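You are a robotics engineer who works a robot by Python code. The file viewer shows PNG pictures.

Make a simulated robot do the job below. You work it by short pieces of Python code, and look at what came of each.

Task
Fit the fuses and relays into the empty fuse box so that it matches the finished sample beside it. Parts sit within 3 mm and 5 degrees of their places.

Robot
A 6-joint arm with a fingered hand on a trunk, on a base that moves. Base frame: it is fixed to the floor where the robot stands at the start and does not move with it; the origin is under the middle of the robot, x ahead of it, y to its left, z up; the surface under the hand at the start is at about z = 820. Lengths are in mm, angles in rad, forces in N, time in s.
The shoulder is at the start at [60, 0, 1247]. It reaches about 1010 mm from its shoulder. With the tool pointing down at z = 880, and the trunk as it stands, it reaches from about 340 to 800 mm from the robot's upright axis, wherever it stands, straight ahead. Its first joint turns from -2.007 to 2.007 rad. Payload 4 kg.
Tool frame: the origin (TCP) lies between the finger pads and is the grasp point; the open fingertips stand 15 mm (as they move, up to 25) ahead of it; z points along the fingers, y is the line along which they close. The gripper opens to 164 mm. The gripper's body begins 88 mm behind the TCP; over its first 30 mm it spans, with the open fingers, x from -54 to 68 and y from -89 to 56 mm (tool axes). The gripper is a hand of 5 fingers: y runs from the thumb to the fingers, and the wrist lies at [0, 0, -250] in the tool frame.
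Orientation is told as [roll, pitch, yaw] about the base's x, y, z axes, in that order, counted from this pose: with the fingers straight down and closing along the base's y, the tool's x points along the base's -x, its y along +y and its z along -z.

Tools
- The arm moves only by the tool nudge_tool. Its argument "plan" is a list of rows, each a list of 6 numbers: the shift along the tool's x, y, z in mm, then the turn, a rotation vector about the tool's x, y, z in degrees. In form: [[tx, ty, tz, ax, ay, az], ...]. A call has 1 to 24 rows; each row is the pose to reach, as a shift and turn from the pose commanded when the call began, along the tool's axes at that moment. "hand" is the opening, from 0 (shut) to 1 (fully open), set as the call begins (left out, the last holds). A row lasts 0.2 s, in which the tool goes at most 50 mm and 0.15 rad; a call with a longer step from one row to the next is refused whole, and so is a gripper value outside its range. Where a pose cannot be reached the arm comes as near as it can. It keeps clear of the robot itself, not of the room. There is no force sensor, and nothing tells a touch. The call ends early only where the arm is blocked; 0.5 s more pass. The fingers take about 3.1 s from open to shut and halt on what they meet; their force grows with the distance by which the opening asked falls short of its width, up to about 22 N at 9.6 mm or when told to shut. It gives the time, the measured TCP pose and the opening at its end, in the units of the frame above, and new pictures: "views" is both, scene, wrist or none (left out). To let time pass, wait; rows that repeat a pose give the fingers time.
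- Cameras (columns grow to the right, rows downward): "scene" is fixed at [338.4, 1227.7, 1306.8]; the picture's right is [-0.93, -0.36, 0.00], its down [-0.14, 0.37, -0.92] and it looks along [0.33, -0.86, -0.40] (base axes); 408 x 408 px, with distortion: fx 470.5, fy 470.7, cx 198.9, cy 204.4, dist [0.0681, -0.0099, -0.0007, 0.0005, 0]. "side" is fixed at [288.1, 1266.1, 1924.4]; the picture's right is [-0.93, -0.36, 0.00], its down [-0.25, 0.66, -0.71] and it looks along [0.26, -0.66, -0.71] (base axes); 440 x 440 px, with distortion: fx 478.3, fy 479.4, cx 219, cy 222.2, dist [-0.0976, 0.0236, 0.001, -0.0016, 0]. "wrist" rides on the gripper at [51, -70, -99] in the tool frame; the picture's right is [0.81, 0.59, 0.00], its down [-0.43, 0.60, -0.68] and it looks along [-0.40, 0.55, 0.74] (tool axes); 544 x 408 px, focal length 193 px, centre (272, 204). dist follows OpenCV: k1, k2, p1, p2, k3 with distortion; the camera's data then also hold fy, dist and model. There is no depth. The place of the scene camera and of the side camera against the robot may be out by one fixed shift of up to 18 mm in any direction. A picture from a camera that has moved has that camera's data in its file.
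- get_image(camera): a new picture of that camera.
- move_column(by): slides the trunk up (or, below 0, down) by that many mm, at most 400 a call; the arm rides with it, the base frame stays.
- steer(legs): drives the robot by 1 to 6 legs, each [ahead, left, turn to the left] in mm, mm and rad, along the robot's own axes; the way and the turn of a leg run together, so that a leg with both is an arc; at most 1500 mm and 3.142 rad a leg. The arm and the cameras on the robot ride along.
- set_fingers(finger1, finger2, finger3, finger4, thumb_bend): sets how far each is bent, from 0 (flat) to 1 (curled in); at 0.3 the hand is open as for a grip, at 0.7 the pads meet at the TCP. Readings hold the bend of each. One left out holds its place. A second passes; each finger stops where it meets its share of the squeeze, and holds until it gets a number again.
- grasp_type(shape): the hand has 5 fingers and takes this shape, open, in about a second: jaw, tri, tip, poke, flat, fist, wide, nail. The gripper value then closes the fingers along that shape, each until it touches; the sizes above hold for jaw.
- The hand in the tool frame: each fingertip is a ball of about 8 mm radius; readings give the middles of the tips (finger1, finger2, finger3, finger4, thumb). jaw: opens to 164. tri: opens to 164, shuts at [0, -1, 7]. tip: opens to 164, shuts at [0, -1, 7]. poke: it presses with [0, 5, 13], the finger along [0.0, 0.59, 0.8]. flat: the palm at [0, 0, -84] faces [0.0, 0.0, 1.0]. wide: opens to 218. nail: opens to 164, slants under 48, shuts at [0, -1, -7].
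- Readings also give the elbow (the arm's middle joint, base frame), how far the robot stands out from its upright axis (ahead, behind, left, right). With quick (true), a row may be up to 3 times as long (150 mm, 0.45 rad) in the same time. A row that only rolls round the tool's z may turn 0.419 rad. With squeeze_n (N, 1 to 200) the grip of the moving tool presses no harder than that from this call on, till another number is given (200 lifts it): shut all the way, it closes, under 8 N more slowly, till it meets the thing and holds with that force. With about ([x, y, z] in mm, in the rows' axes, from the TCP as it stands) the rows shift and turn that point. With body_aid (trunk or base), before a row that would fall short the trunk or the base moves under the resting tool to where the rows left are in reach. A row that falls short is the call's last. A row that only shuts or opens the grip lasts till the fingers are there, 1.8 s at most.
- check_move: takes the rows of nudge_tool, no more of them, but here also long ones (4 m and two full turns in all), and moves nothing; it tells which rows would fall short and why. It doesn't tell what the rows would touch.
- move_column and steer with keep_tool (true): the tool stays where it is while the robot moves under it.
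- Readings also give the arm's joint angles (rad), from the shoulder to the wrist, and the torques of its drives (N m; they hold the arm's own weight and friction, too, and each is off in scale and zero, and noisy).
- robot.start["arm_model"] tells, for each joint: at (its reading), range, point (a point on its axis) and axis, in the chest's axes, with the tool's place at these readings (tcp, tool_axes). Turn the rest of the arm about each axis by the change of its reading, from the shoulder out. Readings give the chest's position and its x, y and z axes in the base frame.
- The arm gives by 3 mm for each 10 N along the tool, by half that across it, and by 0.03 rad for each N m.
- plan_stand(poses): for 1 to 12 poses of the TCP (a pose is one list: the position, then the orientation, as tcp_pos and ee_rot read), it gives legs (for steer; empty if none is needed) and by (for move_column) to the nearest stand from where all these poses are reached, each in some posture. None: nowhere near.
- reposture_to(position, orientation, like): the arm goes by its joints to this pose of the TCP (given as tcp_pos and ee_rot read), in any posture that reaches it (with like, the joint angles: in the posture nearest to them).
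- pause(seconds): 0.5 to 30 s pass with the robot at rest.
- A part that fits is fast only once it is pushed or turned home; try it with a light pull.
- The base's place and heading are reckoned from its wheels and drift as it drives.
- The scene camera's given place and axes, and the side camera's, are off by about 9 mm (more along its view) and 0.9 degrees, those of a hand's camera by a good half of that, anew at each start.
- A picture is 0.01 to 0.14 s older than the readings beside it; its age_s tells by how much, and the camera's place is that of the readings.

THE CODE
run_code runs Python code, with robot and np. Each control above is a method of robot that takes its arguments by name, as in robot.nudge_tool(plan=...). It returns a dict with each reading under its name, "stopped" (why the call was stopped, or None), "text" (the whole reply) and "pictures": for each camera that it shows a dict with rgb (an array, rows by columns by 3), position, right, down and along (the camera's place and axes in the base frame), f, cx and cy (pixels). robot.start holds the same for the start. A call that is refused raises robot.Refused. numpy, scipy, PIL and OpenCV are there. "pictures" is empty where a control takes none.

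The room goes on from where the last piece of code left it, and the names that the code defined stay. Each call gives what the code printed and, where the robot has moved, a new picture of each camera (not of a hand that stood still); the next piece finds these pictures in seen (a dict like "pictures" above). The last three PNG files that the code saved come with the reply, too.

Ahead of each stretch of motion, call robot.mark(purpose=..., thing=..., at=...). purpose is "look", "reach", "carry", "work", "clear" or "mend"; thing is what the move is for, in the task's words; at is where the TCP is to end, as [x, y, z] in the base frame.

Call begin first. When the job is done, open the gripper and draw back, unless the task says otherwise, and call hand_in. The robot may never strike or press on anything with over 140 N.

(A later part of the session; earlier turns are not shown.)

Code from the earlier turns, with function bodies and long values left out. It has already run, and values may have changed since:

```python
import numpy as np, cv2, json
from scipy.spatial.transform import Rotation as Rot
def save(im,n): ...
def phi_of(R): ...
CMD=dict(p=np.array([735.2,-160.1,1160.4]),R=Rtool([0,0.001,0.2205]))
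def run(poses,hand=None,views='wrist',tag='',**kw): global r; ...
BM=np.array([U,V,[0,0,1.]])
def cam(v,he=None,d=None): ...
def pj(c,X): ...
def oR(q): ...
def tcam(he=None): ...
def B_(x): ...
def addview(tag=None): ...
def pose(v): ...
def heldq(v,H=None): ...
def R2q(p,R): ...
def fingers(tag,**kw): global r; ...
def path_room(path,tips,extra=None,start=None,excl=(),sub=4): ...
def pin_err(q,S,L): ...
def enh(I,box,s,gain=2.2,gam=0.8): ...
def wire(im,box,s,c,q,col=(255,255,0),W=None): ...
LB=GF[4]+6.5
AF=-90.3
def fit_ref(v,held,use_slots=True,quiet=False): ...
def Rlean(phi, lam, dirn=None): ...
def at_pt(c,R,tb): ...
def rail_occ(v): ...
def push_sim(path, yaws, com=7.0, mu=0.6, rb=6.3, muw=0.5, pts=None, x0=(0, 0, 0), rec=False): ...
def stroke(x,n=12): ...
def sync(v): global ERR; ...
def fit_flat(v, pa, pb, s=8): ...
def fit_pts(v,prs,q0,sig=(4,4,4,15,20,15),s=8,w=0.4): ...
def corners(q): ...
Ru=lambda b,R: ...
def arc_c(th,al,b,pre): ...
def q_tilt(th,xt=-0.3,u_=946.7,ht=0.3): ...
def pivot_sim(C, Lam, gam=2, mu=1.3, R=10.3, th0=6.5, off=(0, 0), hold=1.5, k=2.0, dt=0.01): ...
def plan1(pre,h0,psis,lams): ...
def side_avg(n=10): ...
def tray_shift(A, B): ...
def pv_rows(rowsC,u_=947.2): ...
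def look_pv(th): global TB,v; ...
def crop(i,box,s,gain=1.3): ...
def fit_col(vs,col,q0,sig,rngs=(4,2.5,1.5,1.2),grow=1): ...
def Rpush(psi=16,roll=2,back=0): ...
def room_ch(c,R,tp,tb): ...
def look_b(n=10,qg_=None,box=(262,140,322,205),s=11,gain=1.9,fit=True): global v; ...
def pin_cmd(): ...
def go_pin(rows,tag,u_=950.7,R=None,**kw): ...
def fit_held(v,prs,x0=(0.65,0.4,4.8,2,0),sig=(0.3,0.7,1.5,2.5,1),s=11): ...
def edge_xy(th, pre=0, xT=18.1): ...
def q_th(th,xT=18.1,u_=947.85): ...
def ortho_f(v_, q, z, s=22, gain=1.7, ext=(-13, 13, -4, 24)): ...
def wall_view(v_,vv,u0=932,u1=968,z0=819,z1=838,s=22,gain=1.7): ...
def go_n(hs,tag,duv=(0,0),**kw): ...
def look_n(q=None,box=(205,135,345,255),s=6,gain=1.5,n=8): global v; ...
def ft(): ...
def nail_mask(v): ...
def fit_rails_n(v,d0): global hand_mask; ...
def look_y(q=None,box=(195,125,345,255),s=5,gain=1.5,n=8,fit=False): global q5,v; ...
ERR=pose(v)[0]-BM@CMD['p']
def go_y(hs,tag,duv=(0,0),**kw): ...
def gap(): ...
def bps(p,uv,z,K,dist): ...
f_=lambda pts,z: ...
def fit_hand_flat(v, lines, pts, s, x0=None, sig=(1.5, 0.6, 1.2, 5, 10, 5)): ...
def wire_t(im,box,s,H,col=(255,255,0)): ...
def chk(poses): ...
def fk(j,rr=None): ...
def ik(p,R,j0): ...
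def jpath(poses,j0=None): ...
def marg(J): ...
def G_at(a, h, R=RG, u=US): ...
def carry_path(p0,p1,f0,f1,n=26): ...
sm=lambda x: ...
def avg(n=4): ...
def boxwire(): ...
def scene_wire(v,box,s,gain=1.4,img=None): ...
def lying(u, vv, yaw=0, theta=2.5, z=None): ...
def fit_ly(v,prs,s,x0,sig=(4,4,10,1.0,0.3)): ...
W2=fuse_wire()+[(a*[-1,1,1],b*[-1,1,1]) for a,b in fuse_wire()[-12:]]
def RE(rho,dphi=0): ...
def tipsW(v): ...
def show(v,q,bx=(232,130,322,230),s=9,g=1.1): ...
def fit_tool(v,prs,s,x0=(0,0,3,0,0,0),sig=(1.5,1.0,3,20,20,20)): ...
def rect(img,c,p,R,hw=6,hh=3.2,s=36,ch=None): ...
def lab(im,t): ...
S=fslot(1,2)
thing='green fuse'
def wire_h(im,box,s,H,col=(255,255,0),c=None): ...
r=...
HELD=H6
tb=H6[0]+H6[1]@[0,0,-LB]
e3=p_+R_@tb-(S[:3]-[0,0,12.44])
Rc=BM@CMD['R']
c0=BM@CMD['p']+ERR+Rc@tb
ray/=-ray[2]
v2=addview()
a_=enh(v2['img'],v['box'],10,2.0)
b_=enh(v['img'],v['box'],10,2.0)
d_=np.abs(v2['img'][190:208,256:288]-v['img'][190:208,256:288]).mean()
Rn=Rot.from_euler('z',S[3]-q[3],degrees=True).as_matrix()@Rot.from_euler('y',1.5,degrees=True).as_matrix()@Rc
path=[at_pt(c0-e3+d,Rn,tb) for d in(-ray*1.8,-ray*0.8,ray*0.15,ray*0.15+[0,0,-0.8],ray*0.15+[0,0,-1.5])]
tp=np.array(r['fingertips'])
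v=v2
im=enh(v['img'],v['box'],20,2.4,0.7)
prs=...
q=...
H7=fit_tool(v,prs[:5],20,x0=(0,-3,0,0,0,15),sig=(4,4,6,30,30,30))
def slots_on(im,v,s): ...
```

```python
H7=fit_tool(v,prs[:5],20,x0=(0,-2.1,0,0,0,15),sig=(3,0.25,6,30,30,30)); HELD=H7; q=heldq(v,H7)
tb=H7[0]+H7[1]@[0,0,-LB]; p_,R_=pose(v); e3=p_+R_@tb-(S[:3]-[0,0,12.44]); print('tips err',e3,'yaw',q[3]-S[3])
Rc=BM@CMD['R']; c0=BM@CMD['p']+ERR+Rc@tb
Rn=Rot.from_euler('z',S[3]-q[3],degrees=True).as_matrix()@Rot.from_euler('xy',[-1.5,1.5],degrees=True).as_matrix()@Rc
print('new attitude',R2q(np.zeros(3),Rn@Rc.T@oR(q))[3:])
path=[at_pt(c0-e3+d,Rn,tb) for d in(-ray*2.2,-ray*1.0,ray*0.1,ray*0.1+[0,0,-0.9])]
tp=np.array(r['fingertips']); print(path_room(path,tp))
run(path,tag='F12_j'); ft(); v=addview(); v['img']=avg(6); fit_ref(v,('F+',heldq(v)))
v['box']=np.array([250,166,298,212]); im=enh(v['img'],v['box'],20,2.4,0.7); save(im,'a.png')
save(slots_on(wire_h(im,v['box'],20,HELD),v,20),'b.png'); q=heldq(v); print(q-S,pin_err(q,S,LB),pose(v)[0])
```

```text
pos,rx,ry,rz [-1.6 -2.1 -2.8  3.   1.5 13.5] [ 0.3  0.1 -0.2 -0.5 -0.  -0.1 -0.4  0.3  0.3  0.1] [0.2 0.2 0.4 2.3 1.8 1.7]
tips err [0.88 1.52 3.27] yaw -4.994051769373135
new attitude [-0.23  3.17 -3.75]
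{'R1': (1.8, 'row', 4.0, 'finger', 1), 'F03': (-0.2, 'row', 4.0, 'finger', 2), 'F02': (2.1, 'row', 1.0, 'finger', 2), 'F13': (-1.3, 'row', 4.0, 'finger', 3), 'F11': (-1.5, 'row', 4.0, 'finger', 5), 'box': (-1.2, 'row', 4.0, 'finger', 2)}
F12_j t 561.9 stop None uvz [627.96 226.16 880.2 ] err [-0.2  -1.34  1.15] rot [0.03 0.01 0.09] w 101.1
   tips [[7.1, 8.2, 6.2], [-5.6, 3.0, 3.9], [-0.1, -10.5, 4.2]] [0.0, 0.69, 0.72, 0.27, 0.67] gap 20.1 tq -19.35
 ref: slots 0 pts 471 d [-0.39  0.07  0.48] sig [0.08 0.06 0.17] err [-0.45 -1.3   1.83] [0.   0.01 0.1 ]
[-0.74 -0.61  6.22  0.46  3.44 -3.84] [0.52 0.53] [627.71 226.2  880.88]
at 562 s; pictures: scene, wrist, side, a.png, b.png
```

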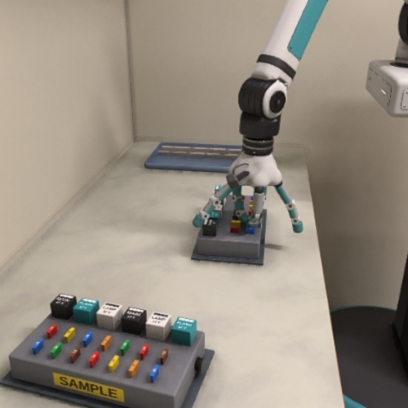

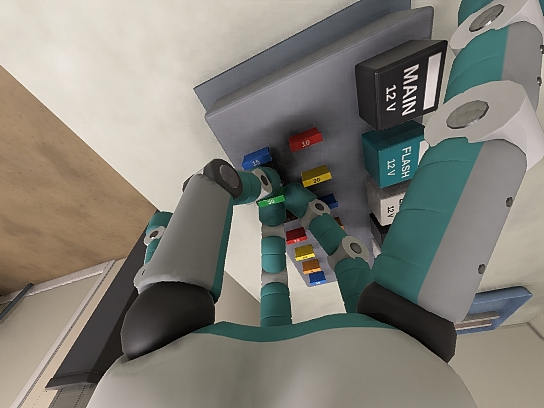

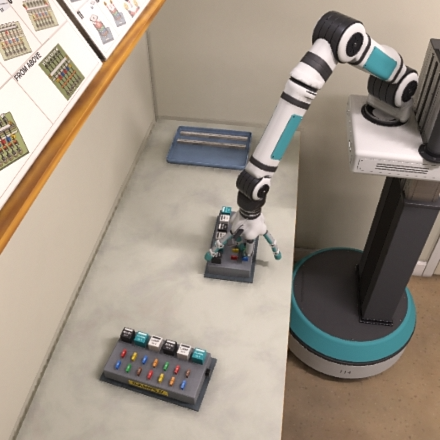

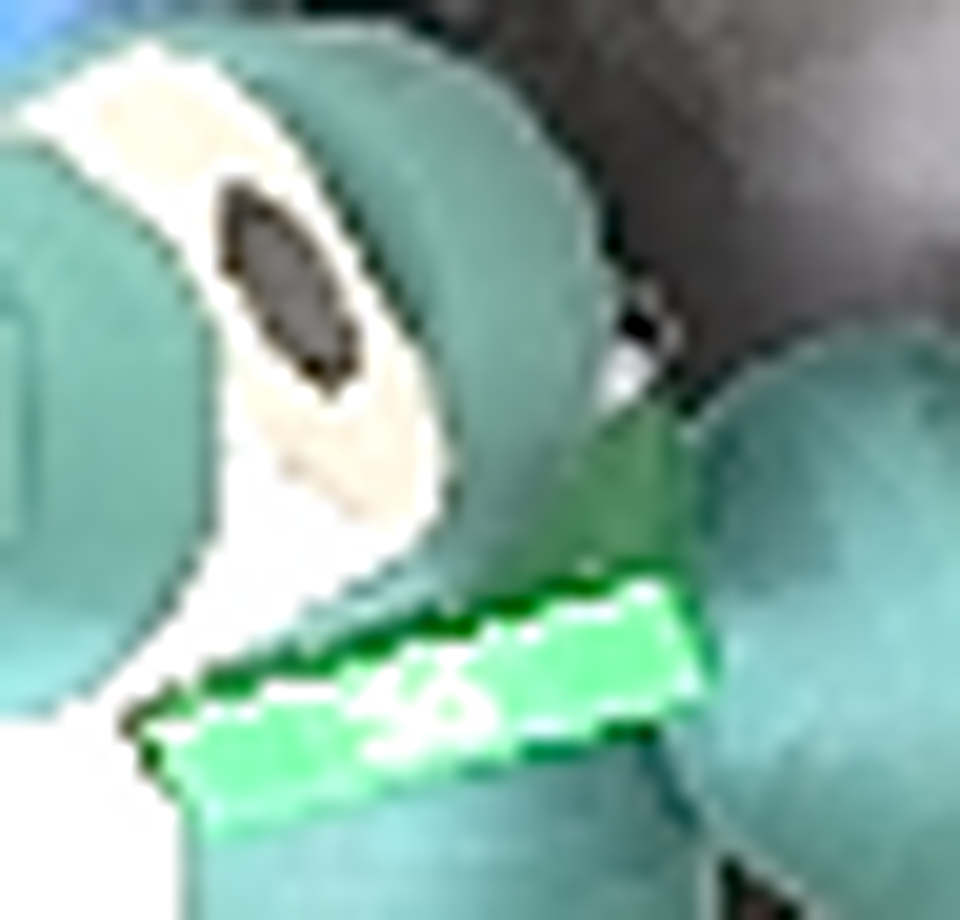

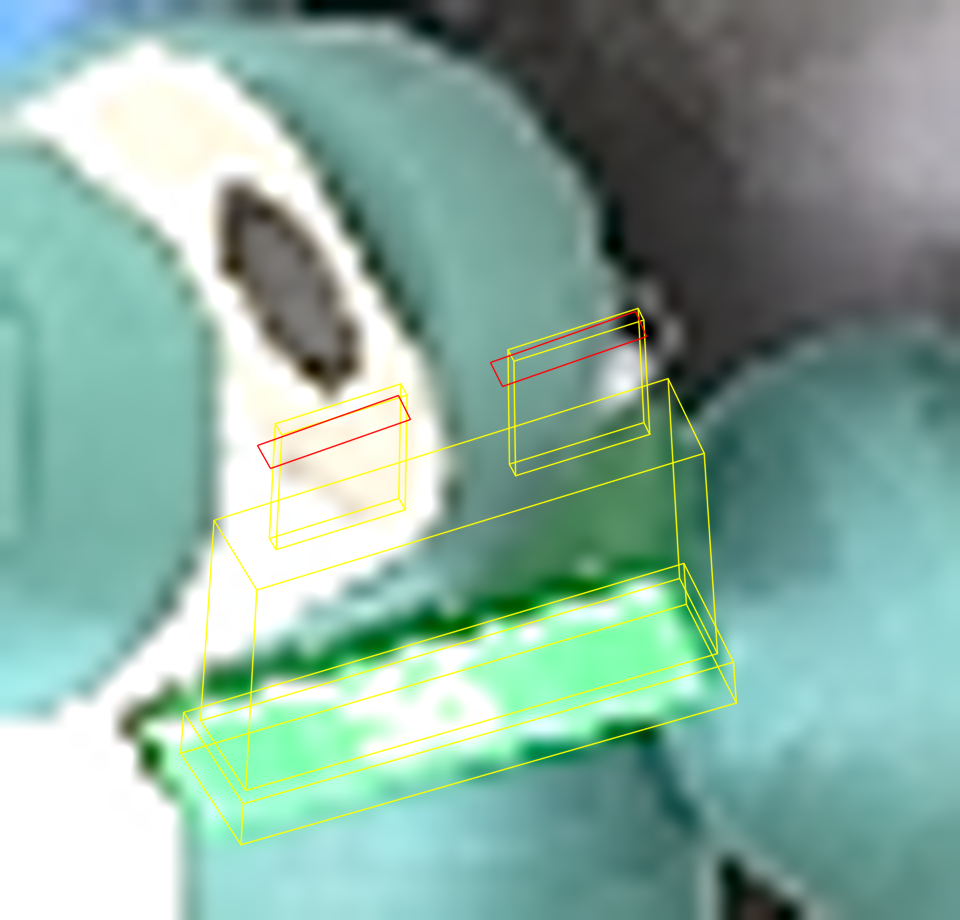

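```python
v['img']=avg(12); v['box']=np.array([272,176,292,192]); save(enh(v['img'],v['box'],48,2.6,0.7),'a.png')
v['box']=np.array([250,166,298,212]); im=enh(v['img'],v['box'],20,1.5,0.8)
prs=[([9.3,2.45,0],(668,572)),([9.3,-2.45,0],(722,692)),([-9.3,-2.45,0],(203,845)),([-9.3,2.45,0],(140,735)),([8.9,1.85,-12.44],(664,393))]
for x0,sg in(((0,-3,0,0,0,15),(4,4,6,30,30,30)),((0,-4.5,0,0,0,15),(3,0.3,6,30,30,30)),((0,-2,0,0,0,15),(3,0.3,6,30,30,30))):
    H8=fit_tool(v,prs,20,x0=x0,sig=sg); q=heldq(v,H8)
    print('tips in fuse frame',((v['tips'][[1,2,4]]-H8[0])@H8[1]).round(1).tolist(),'fuse-S',(q-S).round(1),'blades',[(q[:3]+oR(q)@[x_,0,-LB]-S[:3]+[-x_,0,12.44]).round(1) for x_ in(-4.78,4.78)])
H8=fit_tool(v,prs,20,x0=(0,-3,0,0,0,15),sig=(4,4,6,30,30,30)); save(slots_on(wire_h(im,v['box'],20,H8),v,20),'b.png')
```

```text
pos,rx,ry,rz [-0.4 -5.4 -5.9 -6.6  0.2 13.9] [ 0.   0.1 -0.1 -0.1 -0.  -0.   0.2 -0.  -0.   0. ] [0.6 0.9 1.3 2.1 1.6 1.6]
tips in fuse frame [[10.5, -9.9, -13.4], [-3.1, -8.2, -10.8], [-1.0, 6.2, -9.5]] fuse-S [-0.4  2.9  9.3 -0.1 -6.1 -2.6] blades [array([0.4, 0.9, 2.7]), array([0.4, 0.8, 3.2])]
pos,rx,ry,rz [-0.9 -4.6 -4.8 -6.1  0.  14.1] [-0.   0.2 -0.2 -0.1  0.1 -0.1  0.4 -0.  -0.2  0.1] [0.3 0.3 0.5 2.  1.6 1.6]
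tips in fuse frame [[10.9, -9.2, -12.1], [-2.7, -7.5, -9.6], [-0.7, 6.9, -8.3]] fuse-S [-0.7  2.   8.2 -0.4 -5.7 -2.4] blades [array([0.1, 0.2, 1.6]), array([0.1, 0.1, 2. ])]
pos,rx,ry,rz [-2.4 -2.3 -1.7 -4.9 -0.4 14.8] [-0.1  0.4 -0.5 -0.1  0.6 -0.4  0.9 -0.1 -0.6  0.4] [0.3 0.3 0.5 2.1 1.7 1.7]
tips in fuse frame [[12.0, -7.0, -8.4], [-1.7, -5.4, -6.1], [0.2, 9.0, -5.1]] fuse-S [-1.5 -0.6  5.  -1.  -4.4 -1.9] blades [array([-0.9, -1.9, -1.6]), array([-0.9, -2.1, -1.3])]
pos,rx,ry,rz [-0.4 -5.4 -5.9 -6.6  0.2 13.9] [ 0.   0.1 -0.1 -0.1 -0.  -0.   0.2 -0.  -0.   0. ] [0.6 0.9 1.3 2.1 1.6 1.6]
at 562 s; pictures: a.png, b.png
```

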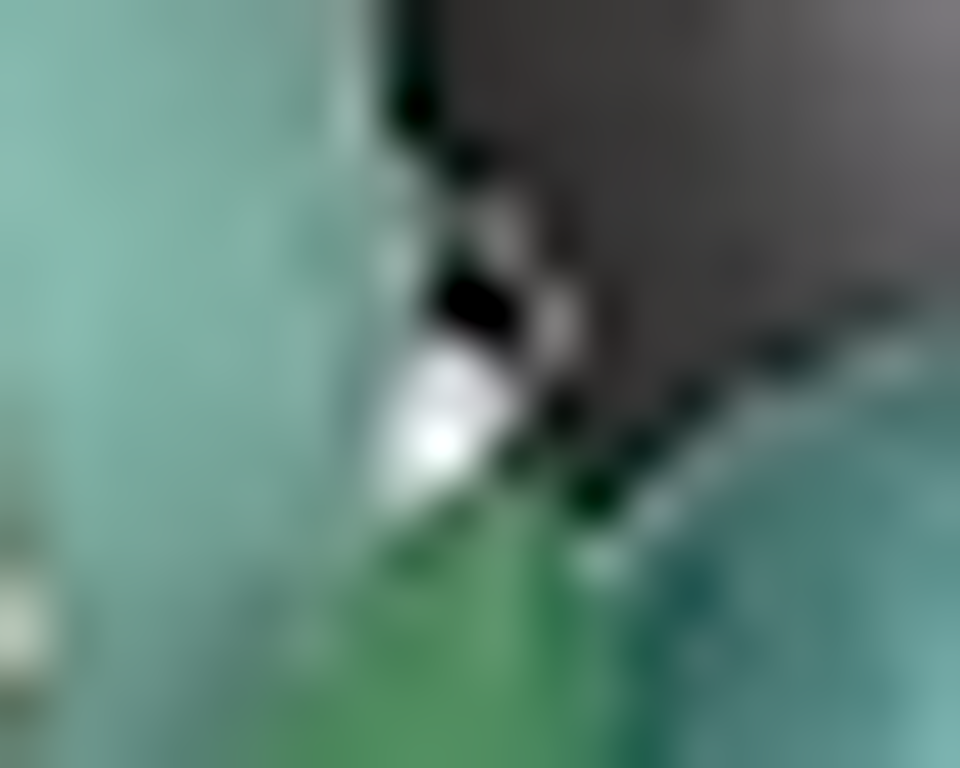

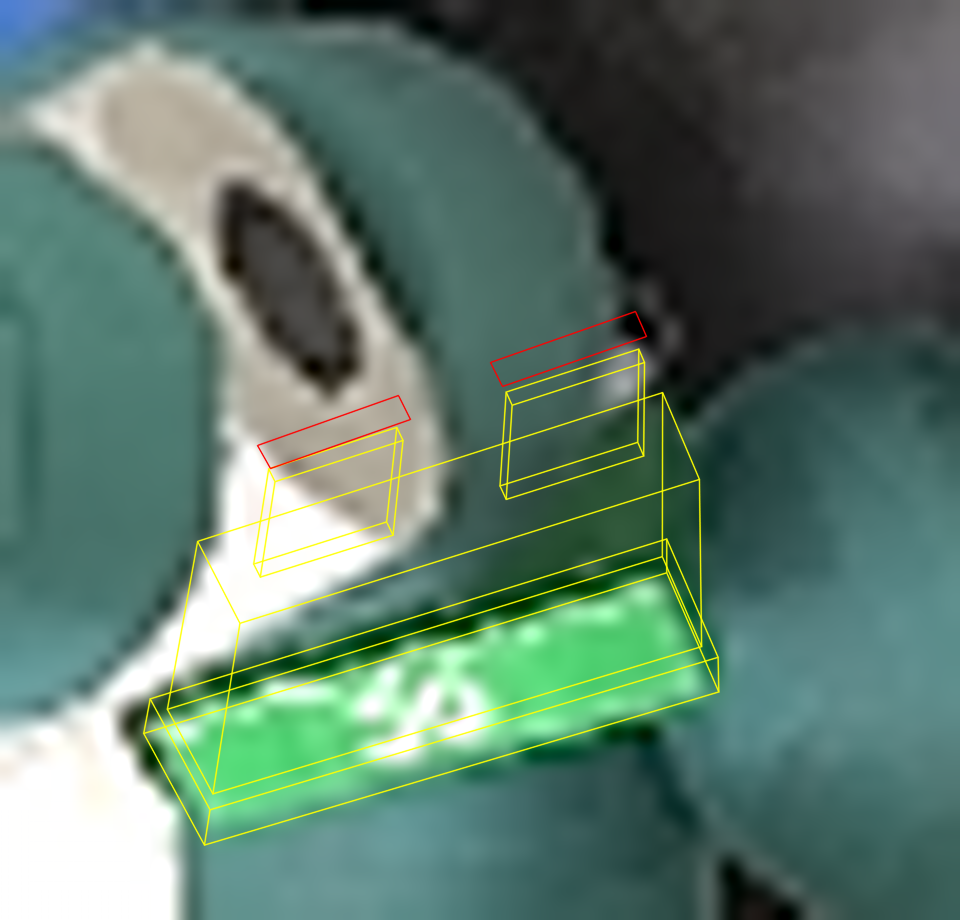

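```python
run([(CMD['p']+B_(d),CMD['R']) for d in([0,0.2,1.5],[0.3,1.15,1.6],[0.3,1.15,0.3])],tag='F12_k'); ft(); v=addview(); v['img']=avg(8); fit_ref(v,('F+',heldq(v,H8)))
v['box']=np.array([272,176,292,192]); save(enh(v['img'],v['box'],48,2.6,0.7),'a.png')
v['box']=np.array([250,166,298,212]); im=enh(v['img'],v['box'],20,1.8,0.8); save(slots_on(wire_h(im,v['box'],20,H8),v,20),'b.png'); print(pose(v)[0])
```

```text
F12_k t 562.8 stop None uvz [628.17 227.55 881.9 ] err [-0.29 -1.1   2.55] rot [-0.11  0.1  -0.14] w 101.1
   tips [[6.6, 8.8, 5.1], [-5.6, 3.0, 3.9], [-0.1, -10.5, 4.2]] [0.0, 0.69, 0.72, 0.27, 0.66] gap 20.4 tq -20.82
 ref: slots 0 pts 467 d [-0.24 -0.35 -0.64] sig [0.08 0.06 0.18] err [-0.86 -1.21  1.62] [-0.06  0.1  -0.11]
[627.6  227.44 880.97]
at 563 s; pictures: scene, wrist, side, a.png, b.png
```

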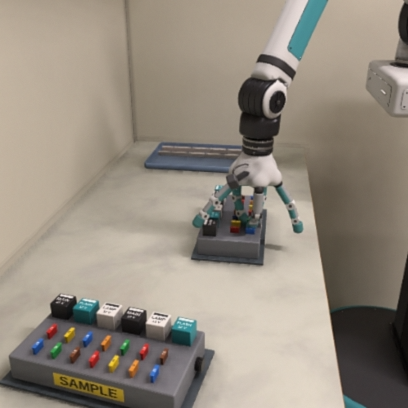

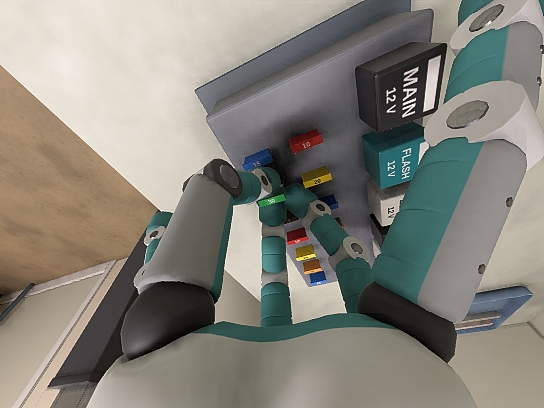

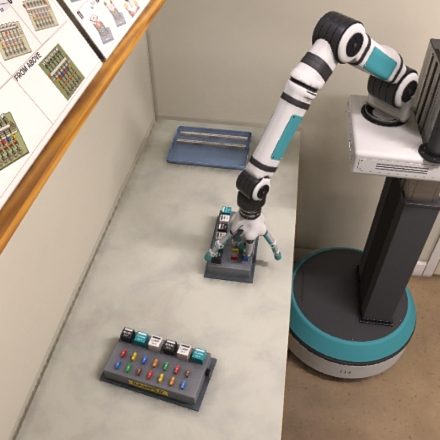

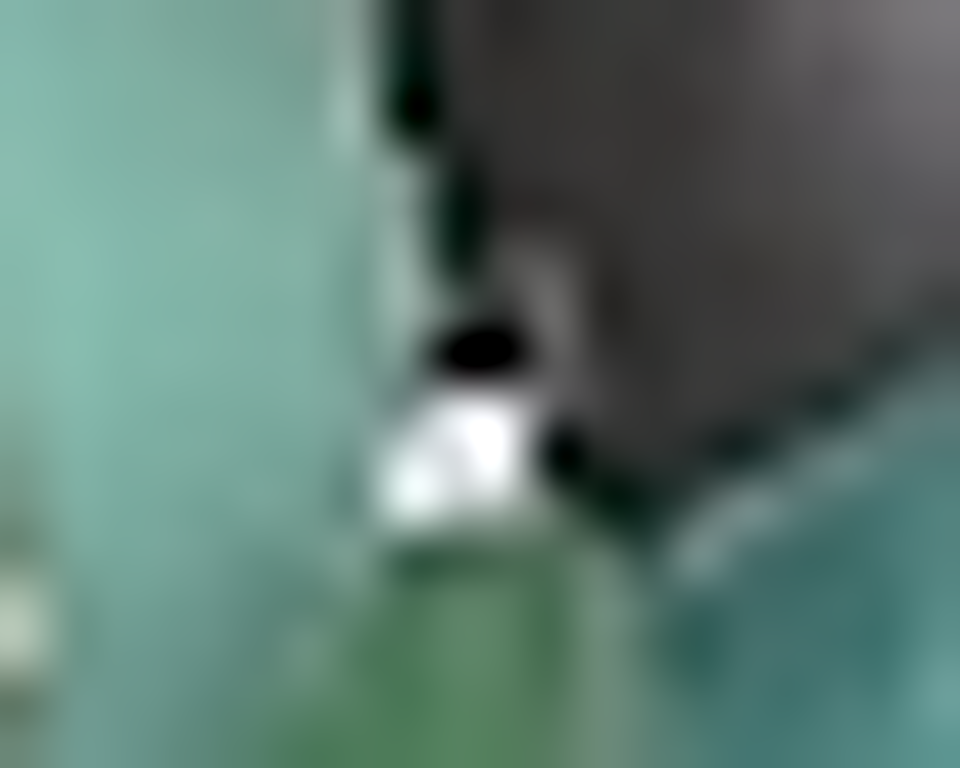

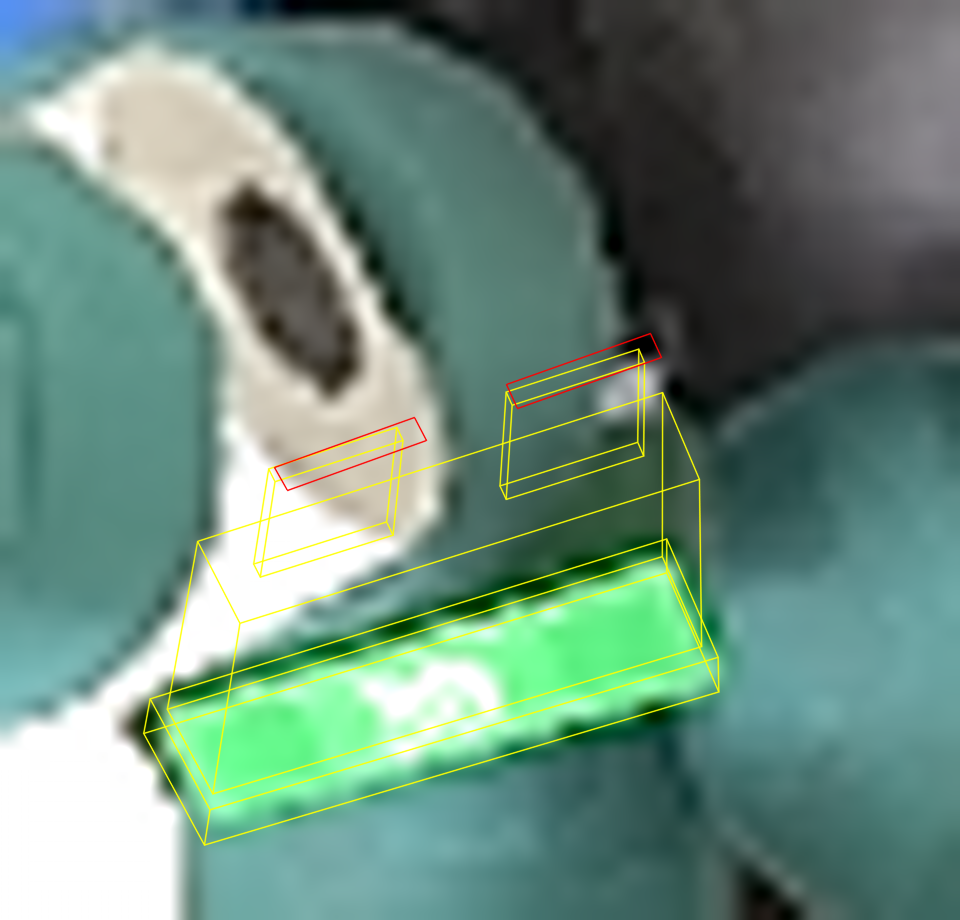

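```python
p_,R_=pose(v); ERR[:]=[-0.85,-1.4,1.0]
Rc=BM@CMD['R']; pc=BM@CMD['p']+ERR; print('now',pc,p_)
Rg=Rlean(AF,10,180); TG=np.array([0,-0.6,5.5]); cg=np.array([S[0]+0.1,S[1]-0.7,865+16.2]); print('goal TCP',cg-Rg@TG)
c0=pc+Rc@TG; rv=Rot.from_matrix(Rg@Rc.T).as_rotvec(); print(np.degrees(rv),c0,cg)
path=[at_pt(c0+(cg-c0)*[a,a,b],Rot.from_rotvec(rv*w).as_matrix()@Rc,TG) for a,b,w in((0.1,0.12,0),(0.4,0.45,0.15),(0.8,0.8,0.5),(1,1,0.85),(1,1,1))]
tp=np.array([[103,-33,-3],[8.7,11,6],[-8.7,11,6],[-95,-31,2],[0,-14.2,6]]); print(path_room(path[1:],tp,start=path[1]))
tp=np.array([[89,-29,5],[6,7,5.3],[-6,7,5.3],[-89,-29,5],[0,-7.5,5.3]]); print(path_room([at_pt(cg-[0,0,5],Rg,TG)],tp,start=path[-1]))
robot.mark(purpose="mend",thing=thing,at=[float(x) for x in path[-1][0]])
run(path,hand=0.088,tag='F12_o'); ft(); v=addview(); v['img']=avg(8); fit_ref(v,('F+',S+[0,0,6,0,0,0]))
v['box']=np.array([250,160,300,210]); im=enh(v['img'],v['box'],19,1.8,0.8); save(im,'a.png'); save(slots_on(wire(im,v['box'],19,cam(v),S+[0,0,6.5,0,0,0],W=W2),v,19),'b.png'); print(pose(v)[0],tipsW(v)[[1,2,4]].round(1))
```

```text
now [627.61 227.25 880.35] [627.6  227.44 880.97]
goal TCP [625.41 227.12 886.62]
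[  1.07  -7.53 -13.79] [627.7  227.87 874.86] [626.37 227.72 881.2 ]
{'R1': (-6.3, 'row', 0.2, 'finger', 1), 'F03': (2.3, 'row', 1.0, 'finger', 2), 'F02': (3.6, 'row', 1.0, 'finger', 2), 'F13': (-3.5, 'row', 1.0, 'finger', 3), 'F11': (-2.6, 'row', 1.0, 'finger', 5), 'box': (2.1, 'row', 1.0, 'finger', 3)}
{'R2': (3.9, 'row', 1.0, 'finger', 1), 'R1': (-7.0, 'row', 1.0, 'finger', 1), 'F13': (0.0, 'row', 1.0, 'finger', 3), 'F11': (-0.3, 'row', 1.0, 'finger', 5), 'box': (0.6, 'row', 1.0, 'finger', 3), 'F03': (6.0, 'row', 1.0, 'finger', 2), 'F02': (7.7, 'row', 1.0, 'finger', 2)}
F12_o t 564.7 stop None uvz [624.97 227.45 886.1 ] err [-1.29 -1.08  0.48] rot [-0.11  0.26  0.1 ] w 13.1
   tips [[8.4, 9.9, 5.3], [-7.1, 3.8, 3.7], [-0.3, -12.0, 3.7]] [0.0, 0.68, 0.71, 0.27, 0.66] gap 23.6 tq -20.09
 ref: slots 0 pts 633 d [-0.56 -0.08  0.3 ] sig [0.07 0.06 0.14] err [-0.71 -1.99  0.38] [-0.15  0.28  0.08]
[625.55 226.53 885.99] [[634.7 216.6 882.2]
 [619.2 222.7 881.2]
 [625.9 238.5 882.3]]
at 565 s; pictures: scene, wrist, side, a.png, b.png
```

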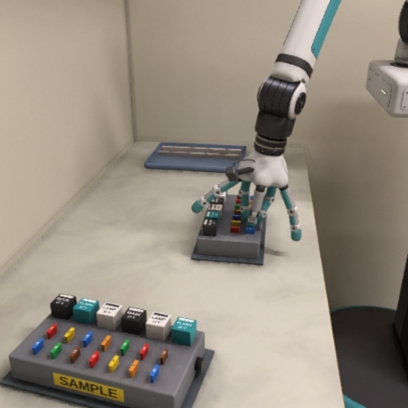

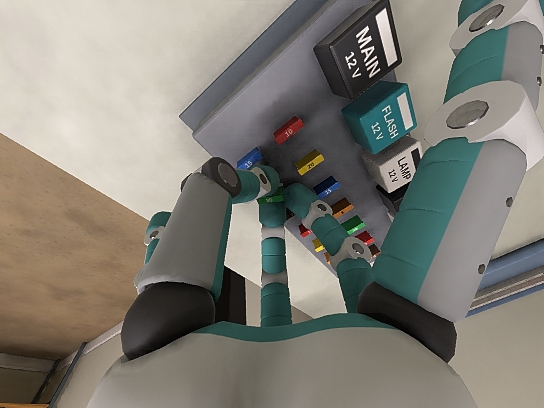

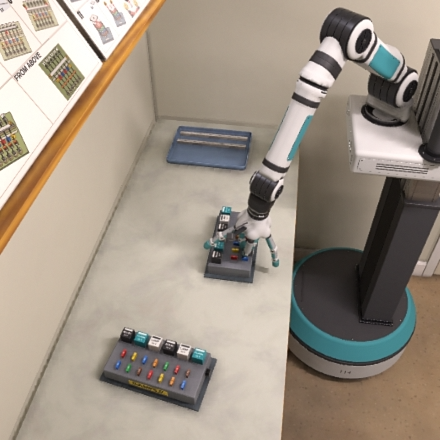

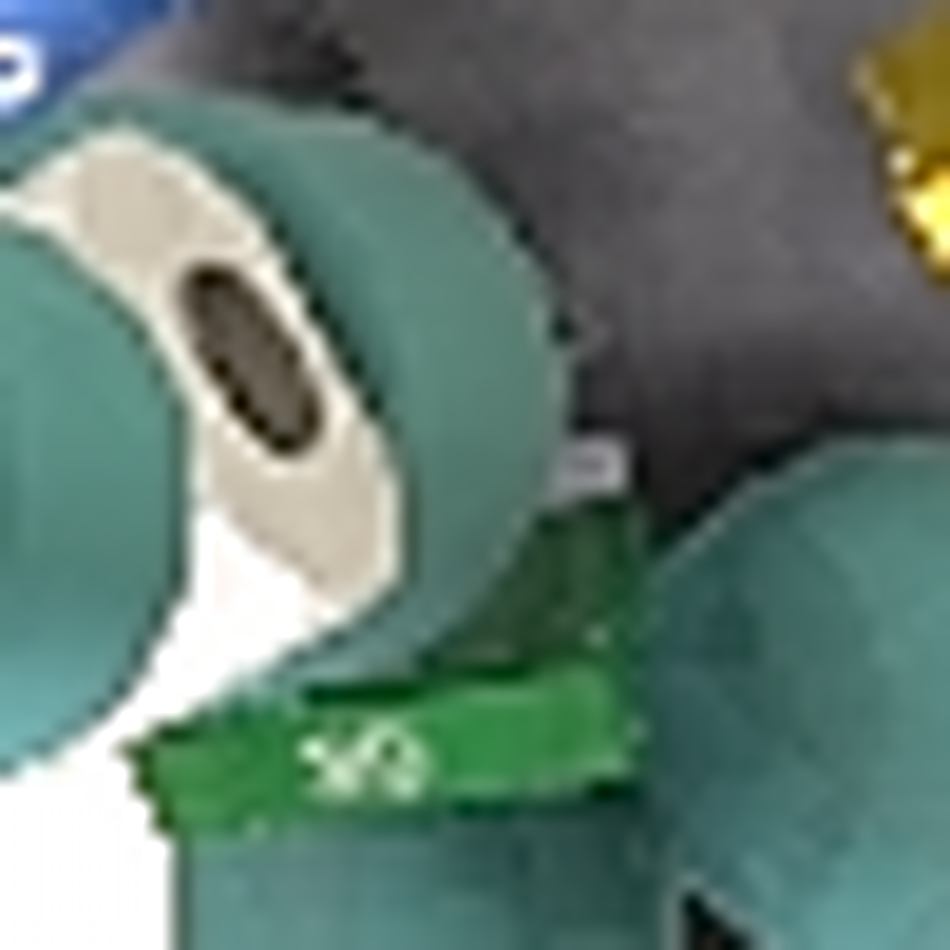

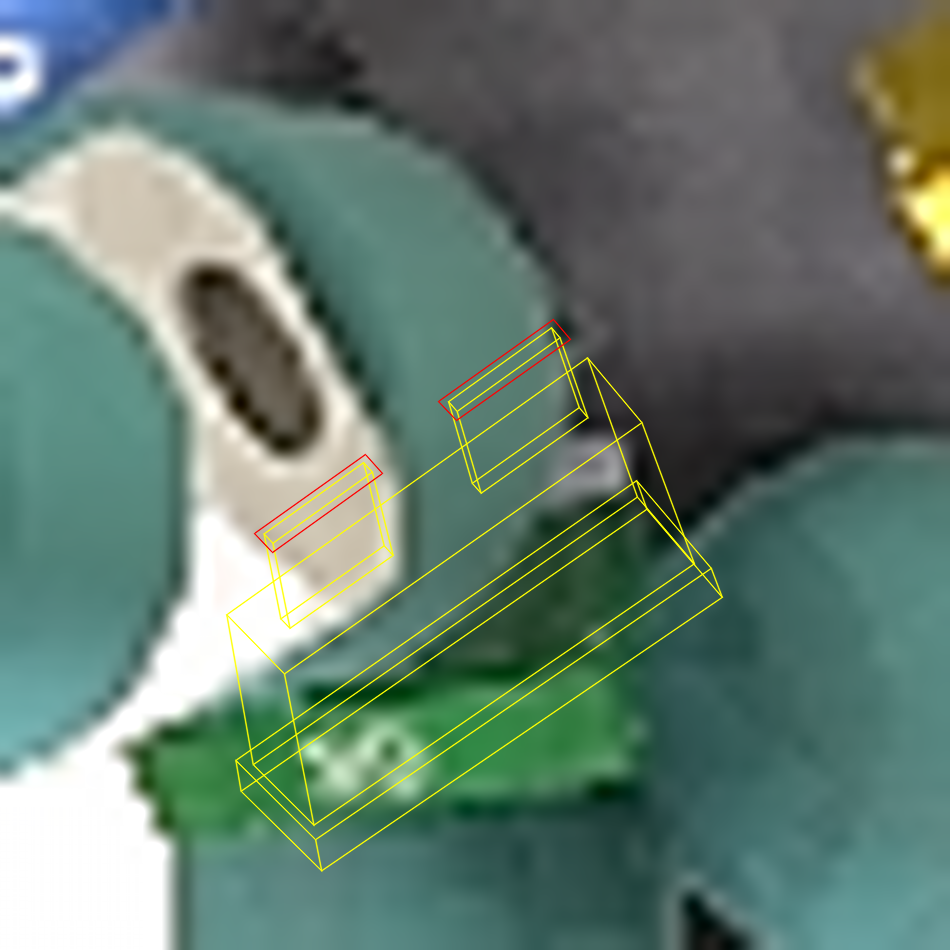

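```python
v['img']=avg(12); v['box']=np.array([254,176,290,208]); s=27; im=enh(v['img'],v['box'],s,2.3,0.8); save(im,'a.png')
sub=v['img'][176:208,254:290]; gch=sub[...,1]-0.9*sub[...,2]; gch=np.clip(gch/gch[10:].max(),0,1)*255; save(cv2.resize(gch.astype(np.uint8),None,fx=s,fy=s,interpolation=cv2.INTER_CUBIC),'b.png')
```

```text
at 565 s; pictures: a.png, b.png
```

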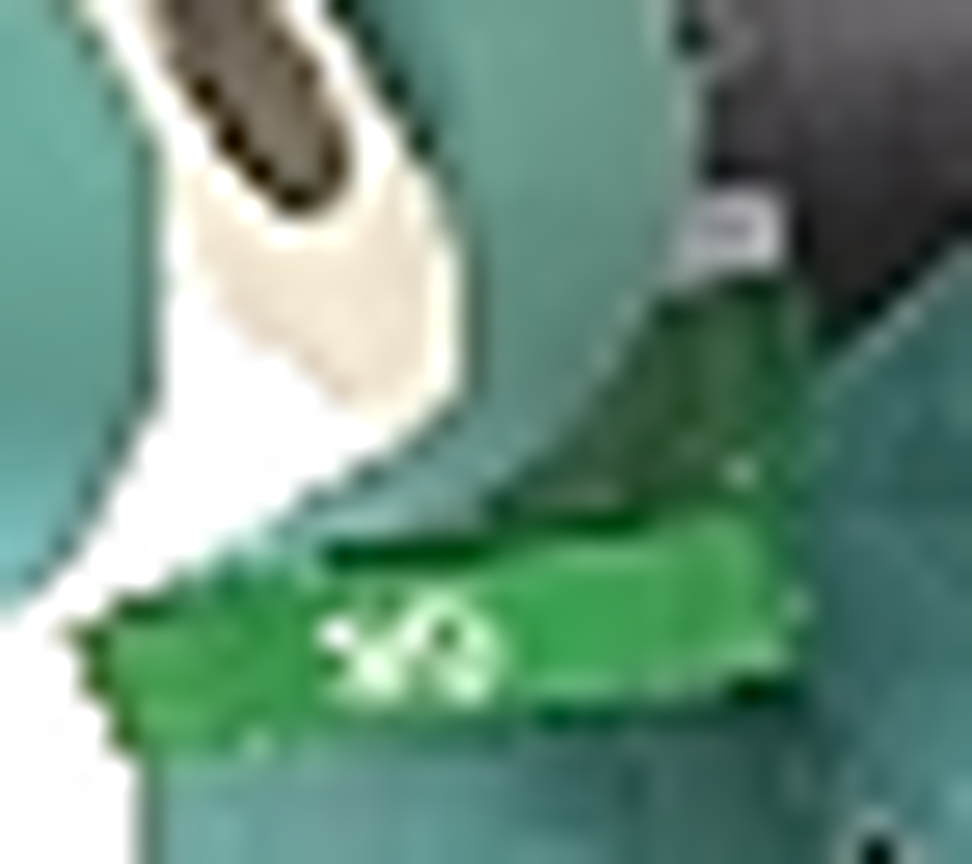

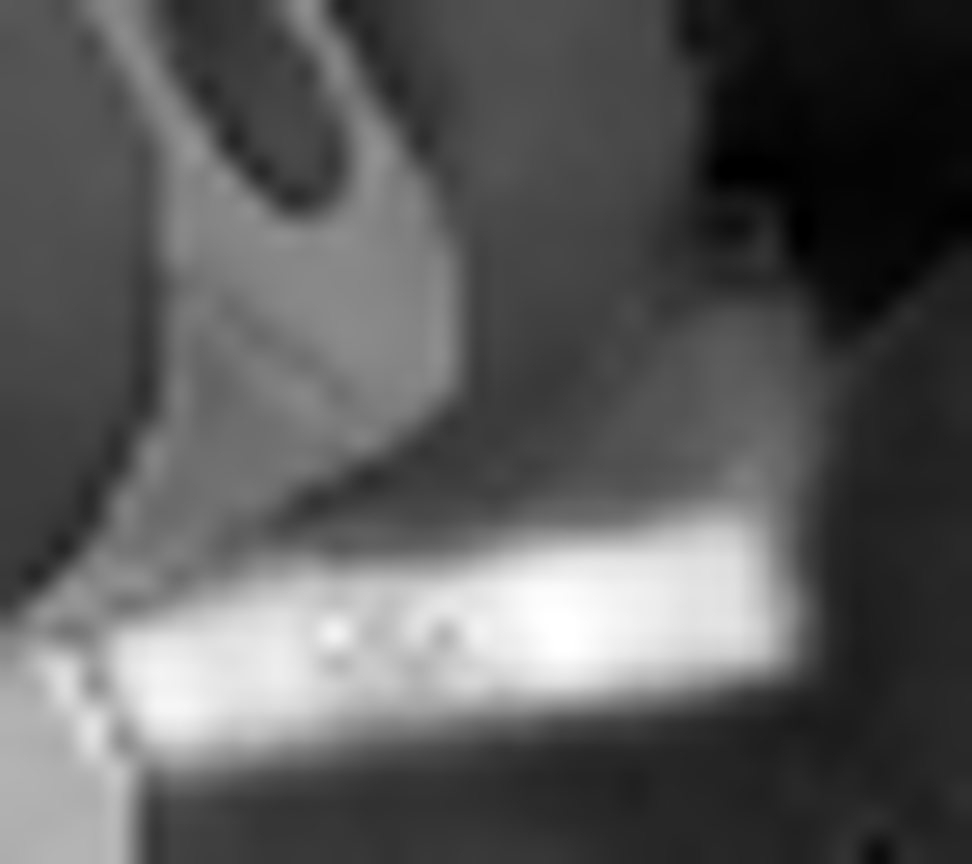

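```python
prs=[([9.3,2.45,0],(760,505)),([9.3,-2.45,0],(808,668)),([-9.3,-2.45,0],(132,775)),([-9.3,2.45,0],(85,625)),([8.9,1.85,-12.44],(790,275)),([7.38,0.3,-18.94],(778,192))]
for x0,sg in(((0,-3,0,0,0,15),(4,4,6,30,30,30)),((0,-4.6,0,0,0,15),(3,0.3,6,30,30,30)),((0,-3.4,0,0,0,15),(3,0.3,6,30,30,30))):
    H9=fit_tool(v,prs,27,x0=x0,sig=sg); q=heldq(v,H9)
    print('tips in fuse frame',((v['tips'][[1,2,4]]-H9[0])@H9[1]).round(1).tolist(),'fuse-S',(q-S).round(1),'tips',(q[:3]+oR(q)@[0,0,-LB]-S[:3]+[0,0,12.44]).round(1))
save(wire_h(im,v['box'],27,H9),'a.png')
```

```text
pos,rx,ry,rz [-3.5 -2.5  0.6 -6.1  6.  18.6] [ 0.   0.2  0.1 -0.1  0.2 -0.1 -0.3  0.1  0.1 -0.3 -0.1  0.2] [0.7 1.  1.4 1.4 1.1 1.4]
tips in fuse frame [[14.7, -7.3, -7.1], [-1.7, -6.8, -3.7], [-0.3, 10.3, -2.0]] fuse-S [ -4.    0.7   7.4 -19.5  -2.9 -15.3] tips [ 0.3 -1.9  1.6]
pos,rx,ry,rz [-2.2 -4.4 -2.  -7.1  5.7 18.5] [ 0.2 -0.   0.3 -0.1 -0.2  0.1 -0.8  0.1  0.3 -0.4  0.1  0.2] [0.3 0.3 0.5 1.3 1.  1.3]
tips in fuse frame [[13.8, -9.1, -10.0], [-2.6, -8.6, -6.6], [-1.2, 8.4, -4.6]] fuse-S [ -3.2   2.5  10.2 -19.5  -3.9 -15. ] tips [ 1.  -0.3  4.4]
pos,rx,ry,rz [-2.9 -3.3 -0.5 -6.5  5.9 18.5] [ 0.1  0.1  0.2 -0.1  0.  -0.  -0.5  0.1  0.2 -0.4 -0.   0.2] [0.3 0.3 0.5 1.3 1.1 1.3]
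tips in fuse frame [[14.3, -8.1, -8.3], [-2.1, -7.6, -4.9], [-0.7, 9.5, -3.1]] fuse-S [ -3.7   1.5   8.6 -19.5  -3.3 -15.1] tips [ 0.6 -1.2  2.8]
at 565 s; pictures: a.png
```

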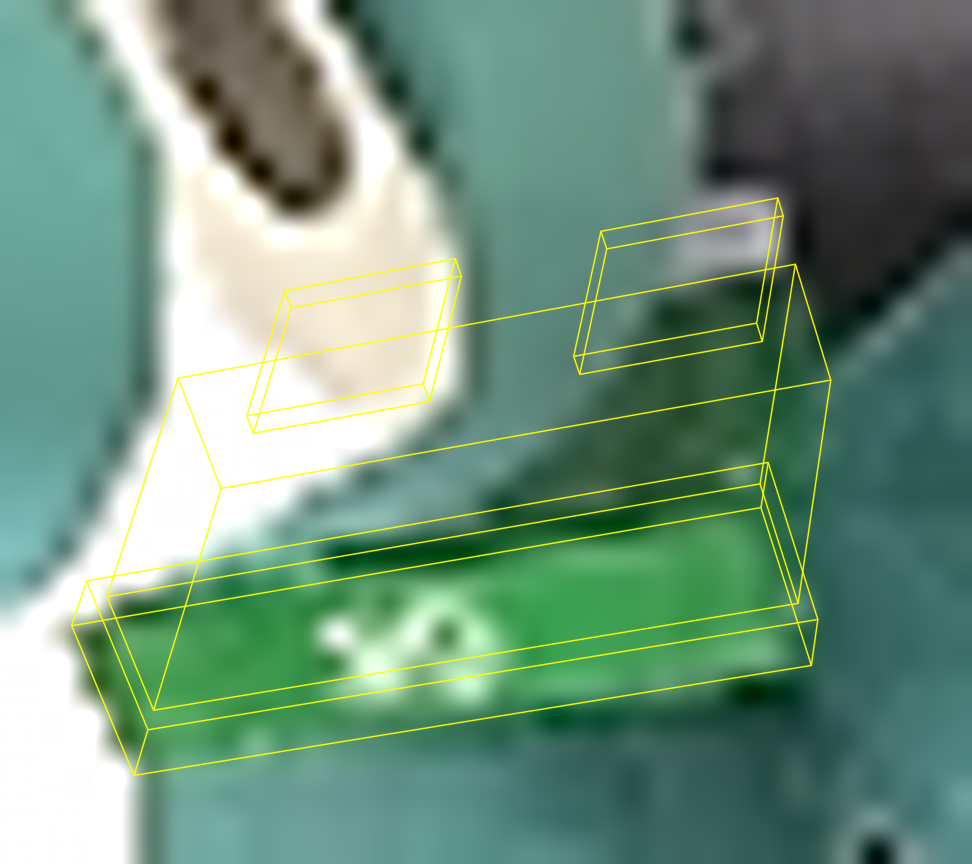

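```python
HELD=H9; q=heldq(v); tb=HELD[0]+HELD[1]@[0,0,-LB]; p_,R_=pose(v); S0=S[:3]-[0,0,12.44]; e3=p_+R_@tb-S0
Rc=BM@CMD['R']; c0=BM@CMD['p']+ERR+Rc@tb
tp=np.array(r['fingertips'])
for pit in(0,-3,-5,-7):
    Rn=(Rc@R_.T)@oR(S+[0,0,0,0,-1,pit])@HELD[1].T
    print(pit,'phi %.1f'%phi_of(BM.T@Rn),Rn[:,2].round(2),path_room([at_pt(c0-e3-[0,0,3],Rn,tb)],tp,start=at_pt(c0-e3,Rn,tb)))
```

```text
0 phi -71.7 [-0.1   0.1  -0.99] {'R1': (3.1, 'row', 1.0, 'finger', 1), 'F03': (-0.4, 'row', 1.0, 'finger', 2), 'F02': (-0.9, 'row', 0.2, 'finger', 2), 'F13': (-1.1, 'row', 1.0, 'finger', 3), 'F11': (1.0, 'row', 1.0, 'finger', 5), 'box': (-1.3, 'row', 1.0, 'finger', 2)}
-3 phi -71.4 [-0.05  0.1  -0.99] {'R1': (6.3, 'row', 1.0, 'finger', 1), 'F03': (0.4, 'row', 1.0, 'finger', 2), 'F02': (-0.5, 'row', 1.0, 'finger', 2), 'F13': (-1.4, 'row', 1.0, 'finger', 3), 'F11': (0.9, 'row', 1.0, 'finger', 5), 'box': (-0.5, 'row', 1.0, 'finger', 2)}
-5 phi -71.1 [-0.01  0.1  -1.  ] {'F03': (1.0, 'row', 1.0, 'finger', 2), 'F02': (-0.2, 'row', 1.0, 'finger', 2), 'F13': (-1.6, 'row', 1.0, 'finger', 3), 'F11': (0.7, 'row', 1.0, 'finger', 5), 'box': (-0.0, 'row', 1.0, 'finger', 2)}
-7 phi -71.0 [ 0.02  0.1  -0.99] {'F03': (1.7, 'row', 1.0, 'finger', 2), 'F02': (0.1, 'row', 1.0, 'finger', 2), 'F13': (-1.8, 'row', 1.0, 'finger', 3), 'F11': (0.6, 'row', 1.0, 'finger', 5), 'box': (0.5, 'row', 1.0, 'finger', 2)}
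at 565 s; pictures: none, as the robot has not moved
```

```python
Rn=(Rc@R_.T)@oR(S+[0,0,0,0,-1,-4])@HELD[1].T; rv=Rot.from_matrix(Rn@Rc.T).as_rotvec(); print(np.degrees(rv))
ray=Rn@(tb-tcam()[0]); ray/=-ray[2]; print('ray',ray,'e3',e3)
c1=c0-e3-ray*2.6
path=[at_pt(c0+(c1-c0)*w+[0,0,dz],Rot.from_rotvec(rv*w).as_matrix()@Rc,tb) for w,dz in((0.08,1.0),(0.3,1.2),(0.58,0.9),(0.85,0.4),(1,0))]
print(path_room(path,tp))
robot.mark(purpose="mend",thing=thing,at=[float(x) for x in path[-1][0]])
run(path,tag='F12_s'); ft(); v=addview(); v['img']=avg(10); fit_ref(v,('F+',heldq(v)))
v['box']=np.array([254,174,292,208]); im=enh(v['img'],v['box'],26,2.3,0.8); save(im,'a.png'); save(slots_on(wire_h(im,v['box'],26,HELD),v,26),'b.png')
q=heldq(v); print((q-S).round(1),(q[:3]+oR(q)@[0,0,-LB]-S0).round(1),pose(v)[0])
```

```text
[ 4.15 10.57 19.48]
ray [-0.23 -0.58 -1.  ] e3 [ 0.61 -1.24  2.76]
{'F03': (5.6, 'row', 3.8, 'finger', 2), 'F02': (-0.8, 'row', 5.0, 'finger', 2), 'F13': (4.1, 'row', 0.2, 'finger', 2), 'F11': (3.1, 'row', 0.2, 'finger', 5), 'box': (5.3, 'row', 5.0, 'finger', 2)}
F12_s t 566.1 stop None uvz [630.1  227.94 885.9 ] err [ 0.03 -2.16  0.63] rot [-0.15 -0.06 -0.01] w 13.1
   tips [[8.4, 9.9, 5.3], [-7.1, 3.8, 3.7], [-0.3, -12.0, 3.7]] [0.0, 0.68, 0.71, 0.27, 0.66] gap 23.6 tq -20.87
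 ref: slots 0 pts 435 d [ 0.2  -0.2  -0.18] sig [0.09 0.07 0.18] err [ 0.03 -2.17  0.56] [-0.15 -0.02 -0.  ]
[ 0.   1.7  9.2 -0.1 -1.  -4.3] [1.4 1.3 2.8] [630.1  227.93 885.83]
at 566 s; pictures: scene, wrist, side, a.png, b.png
```

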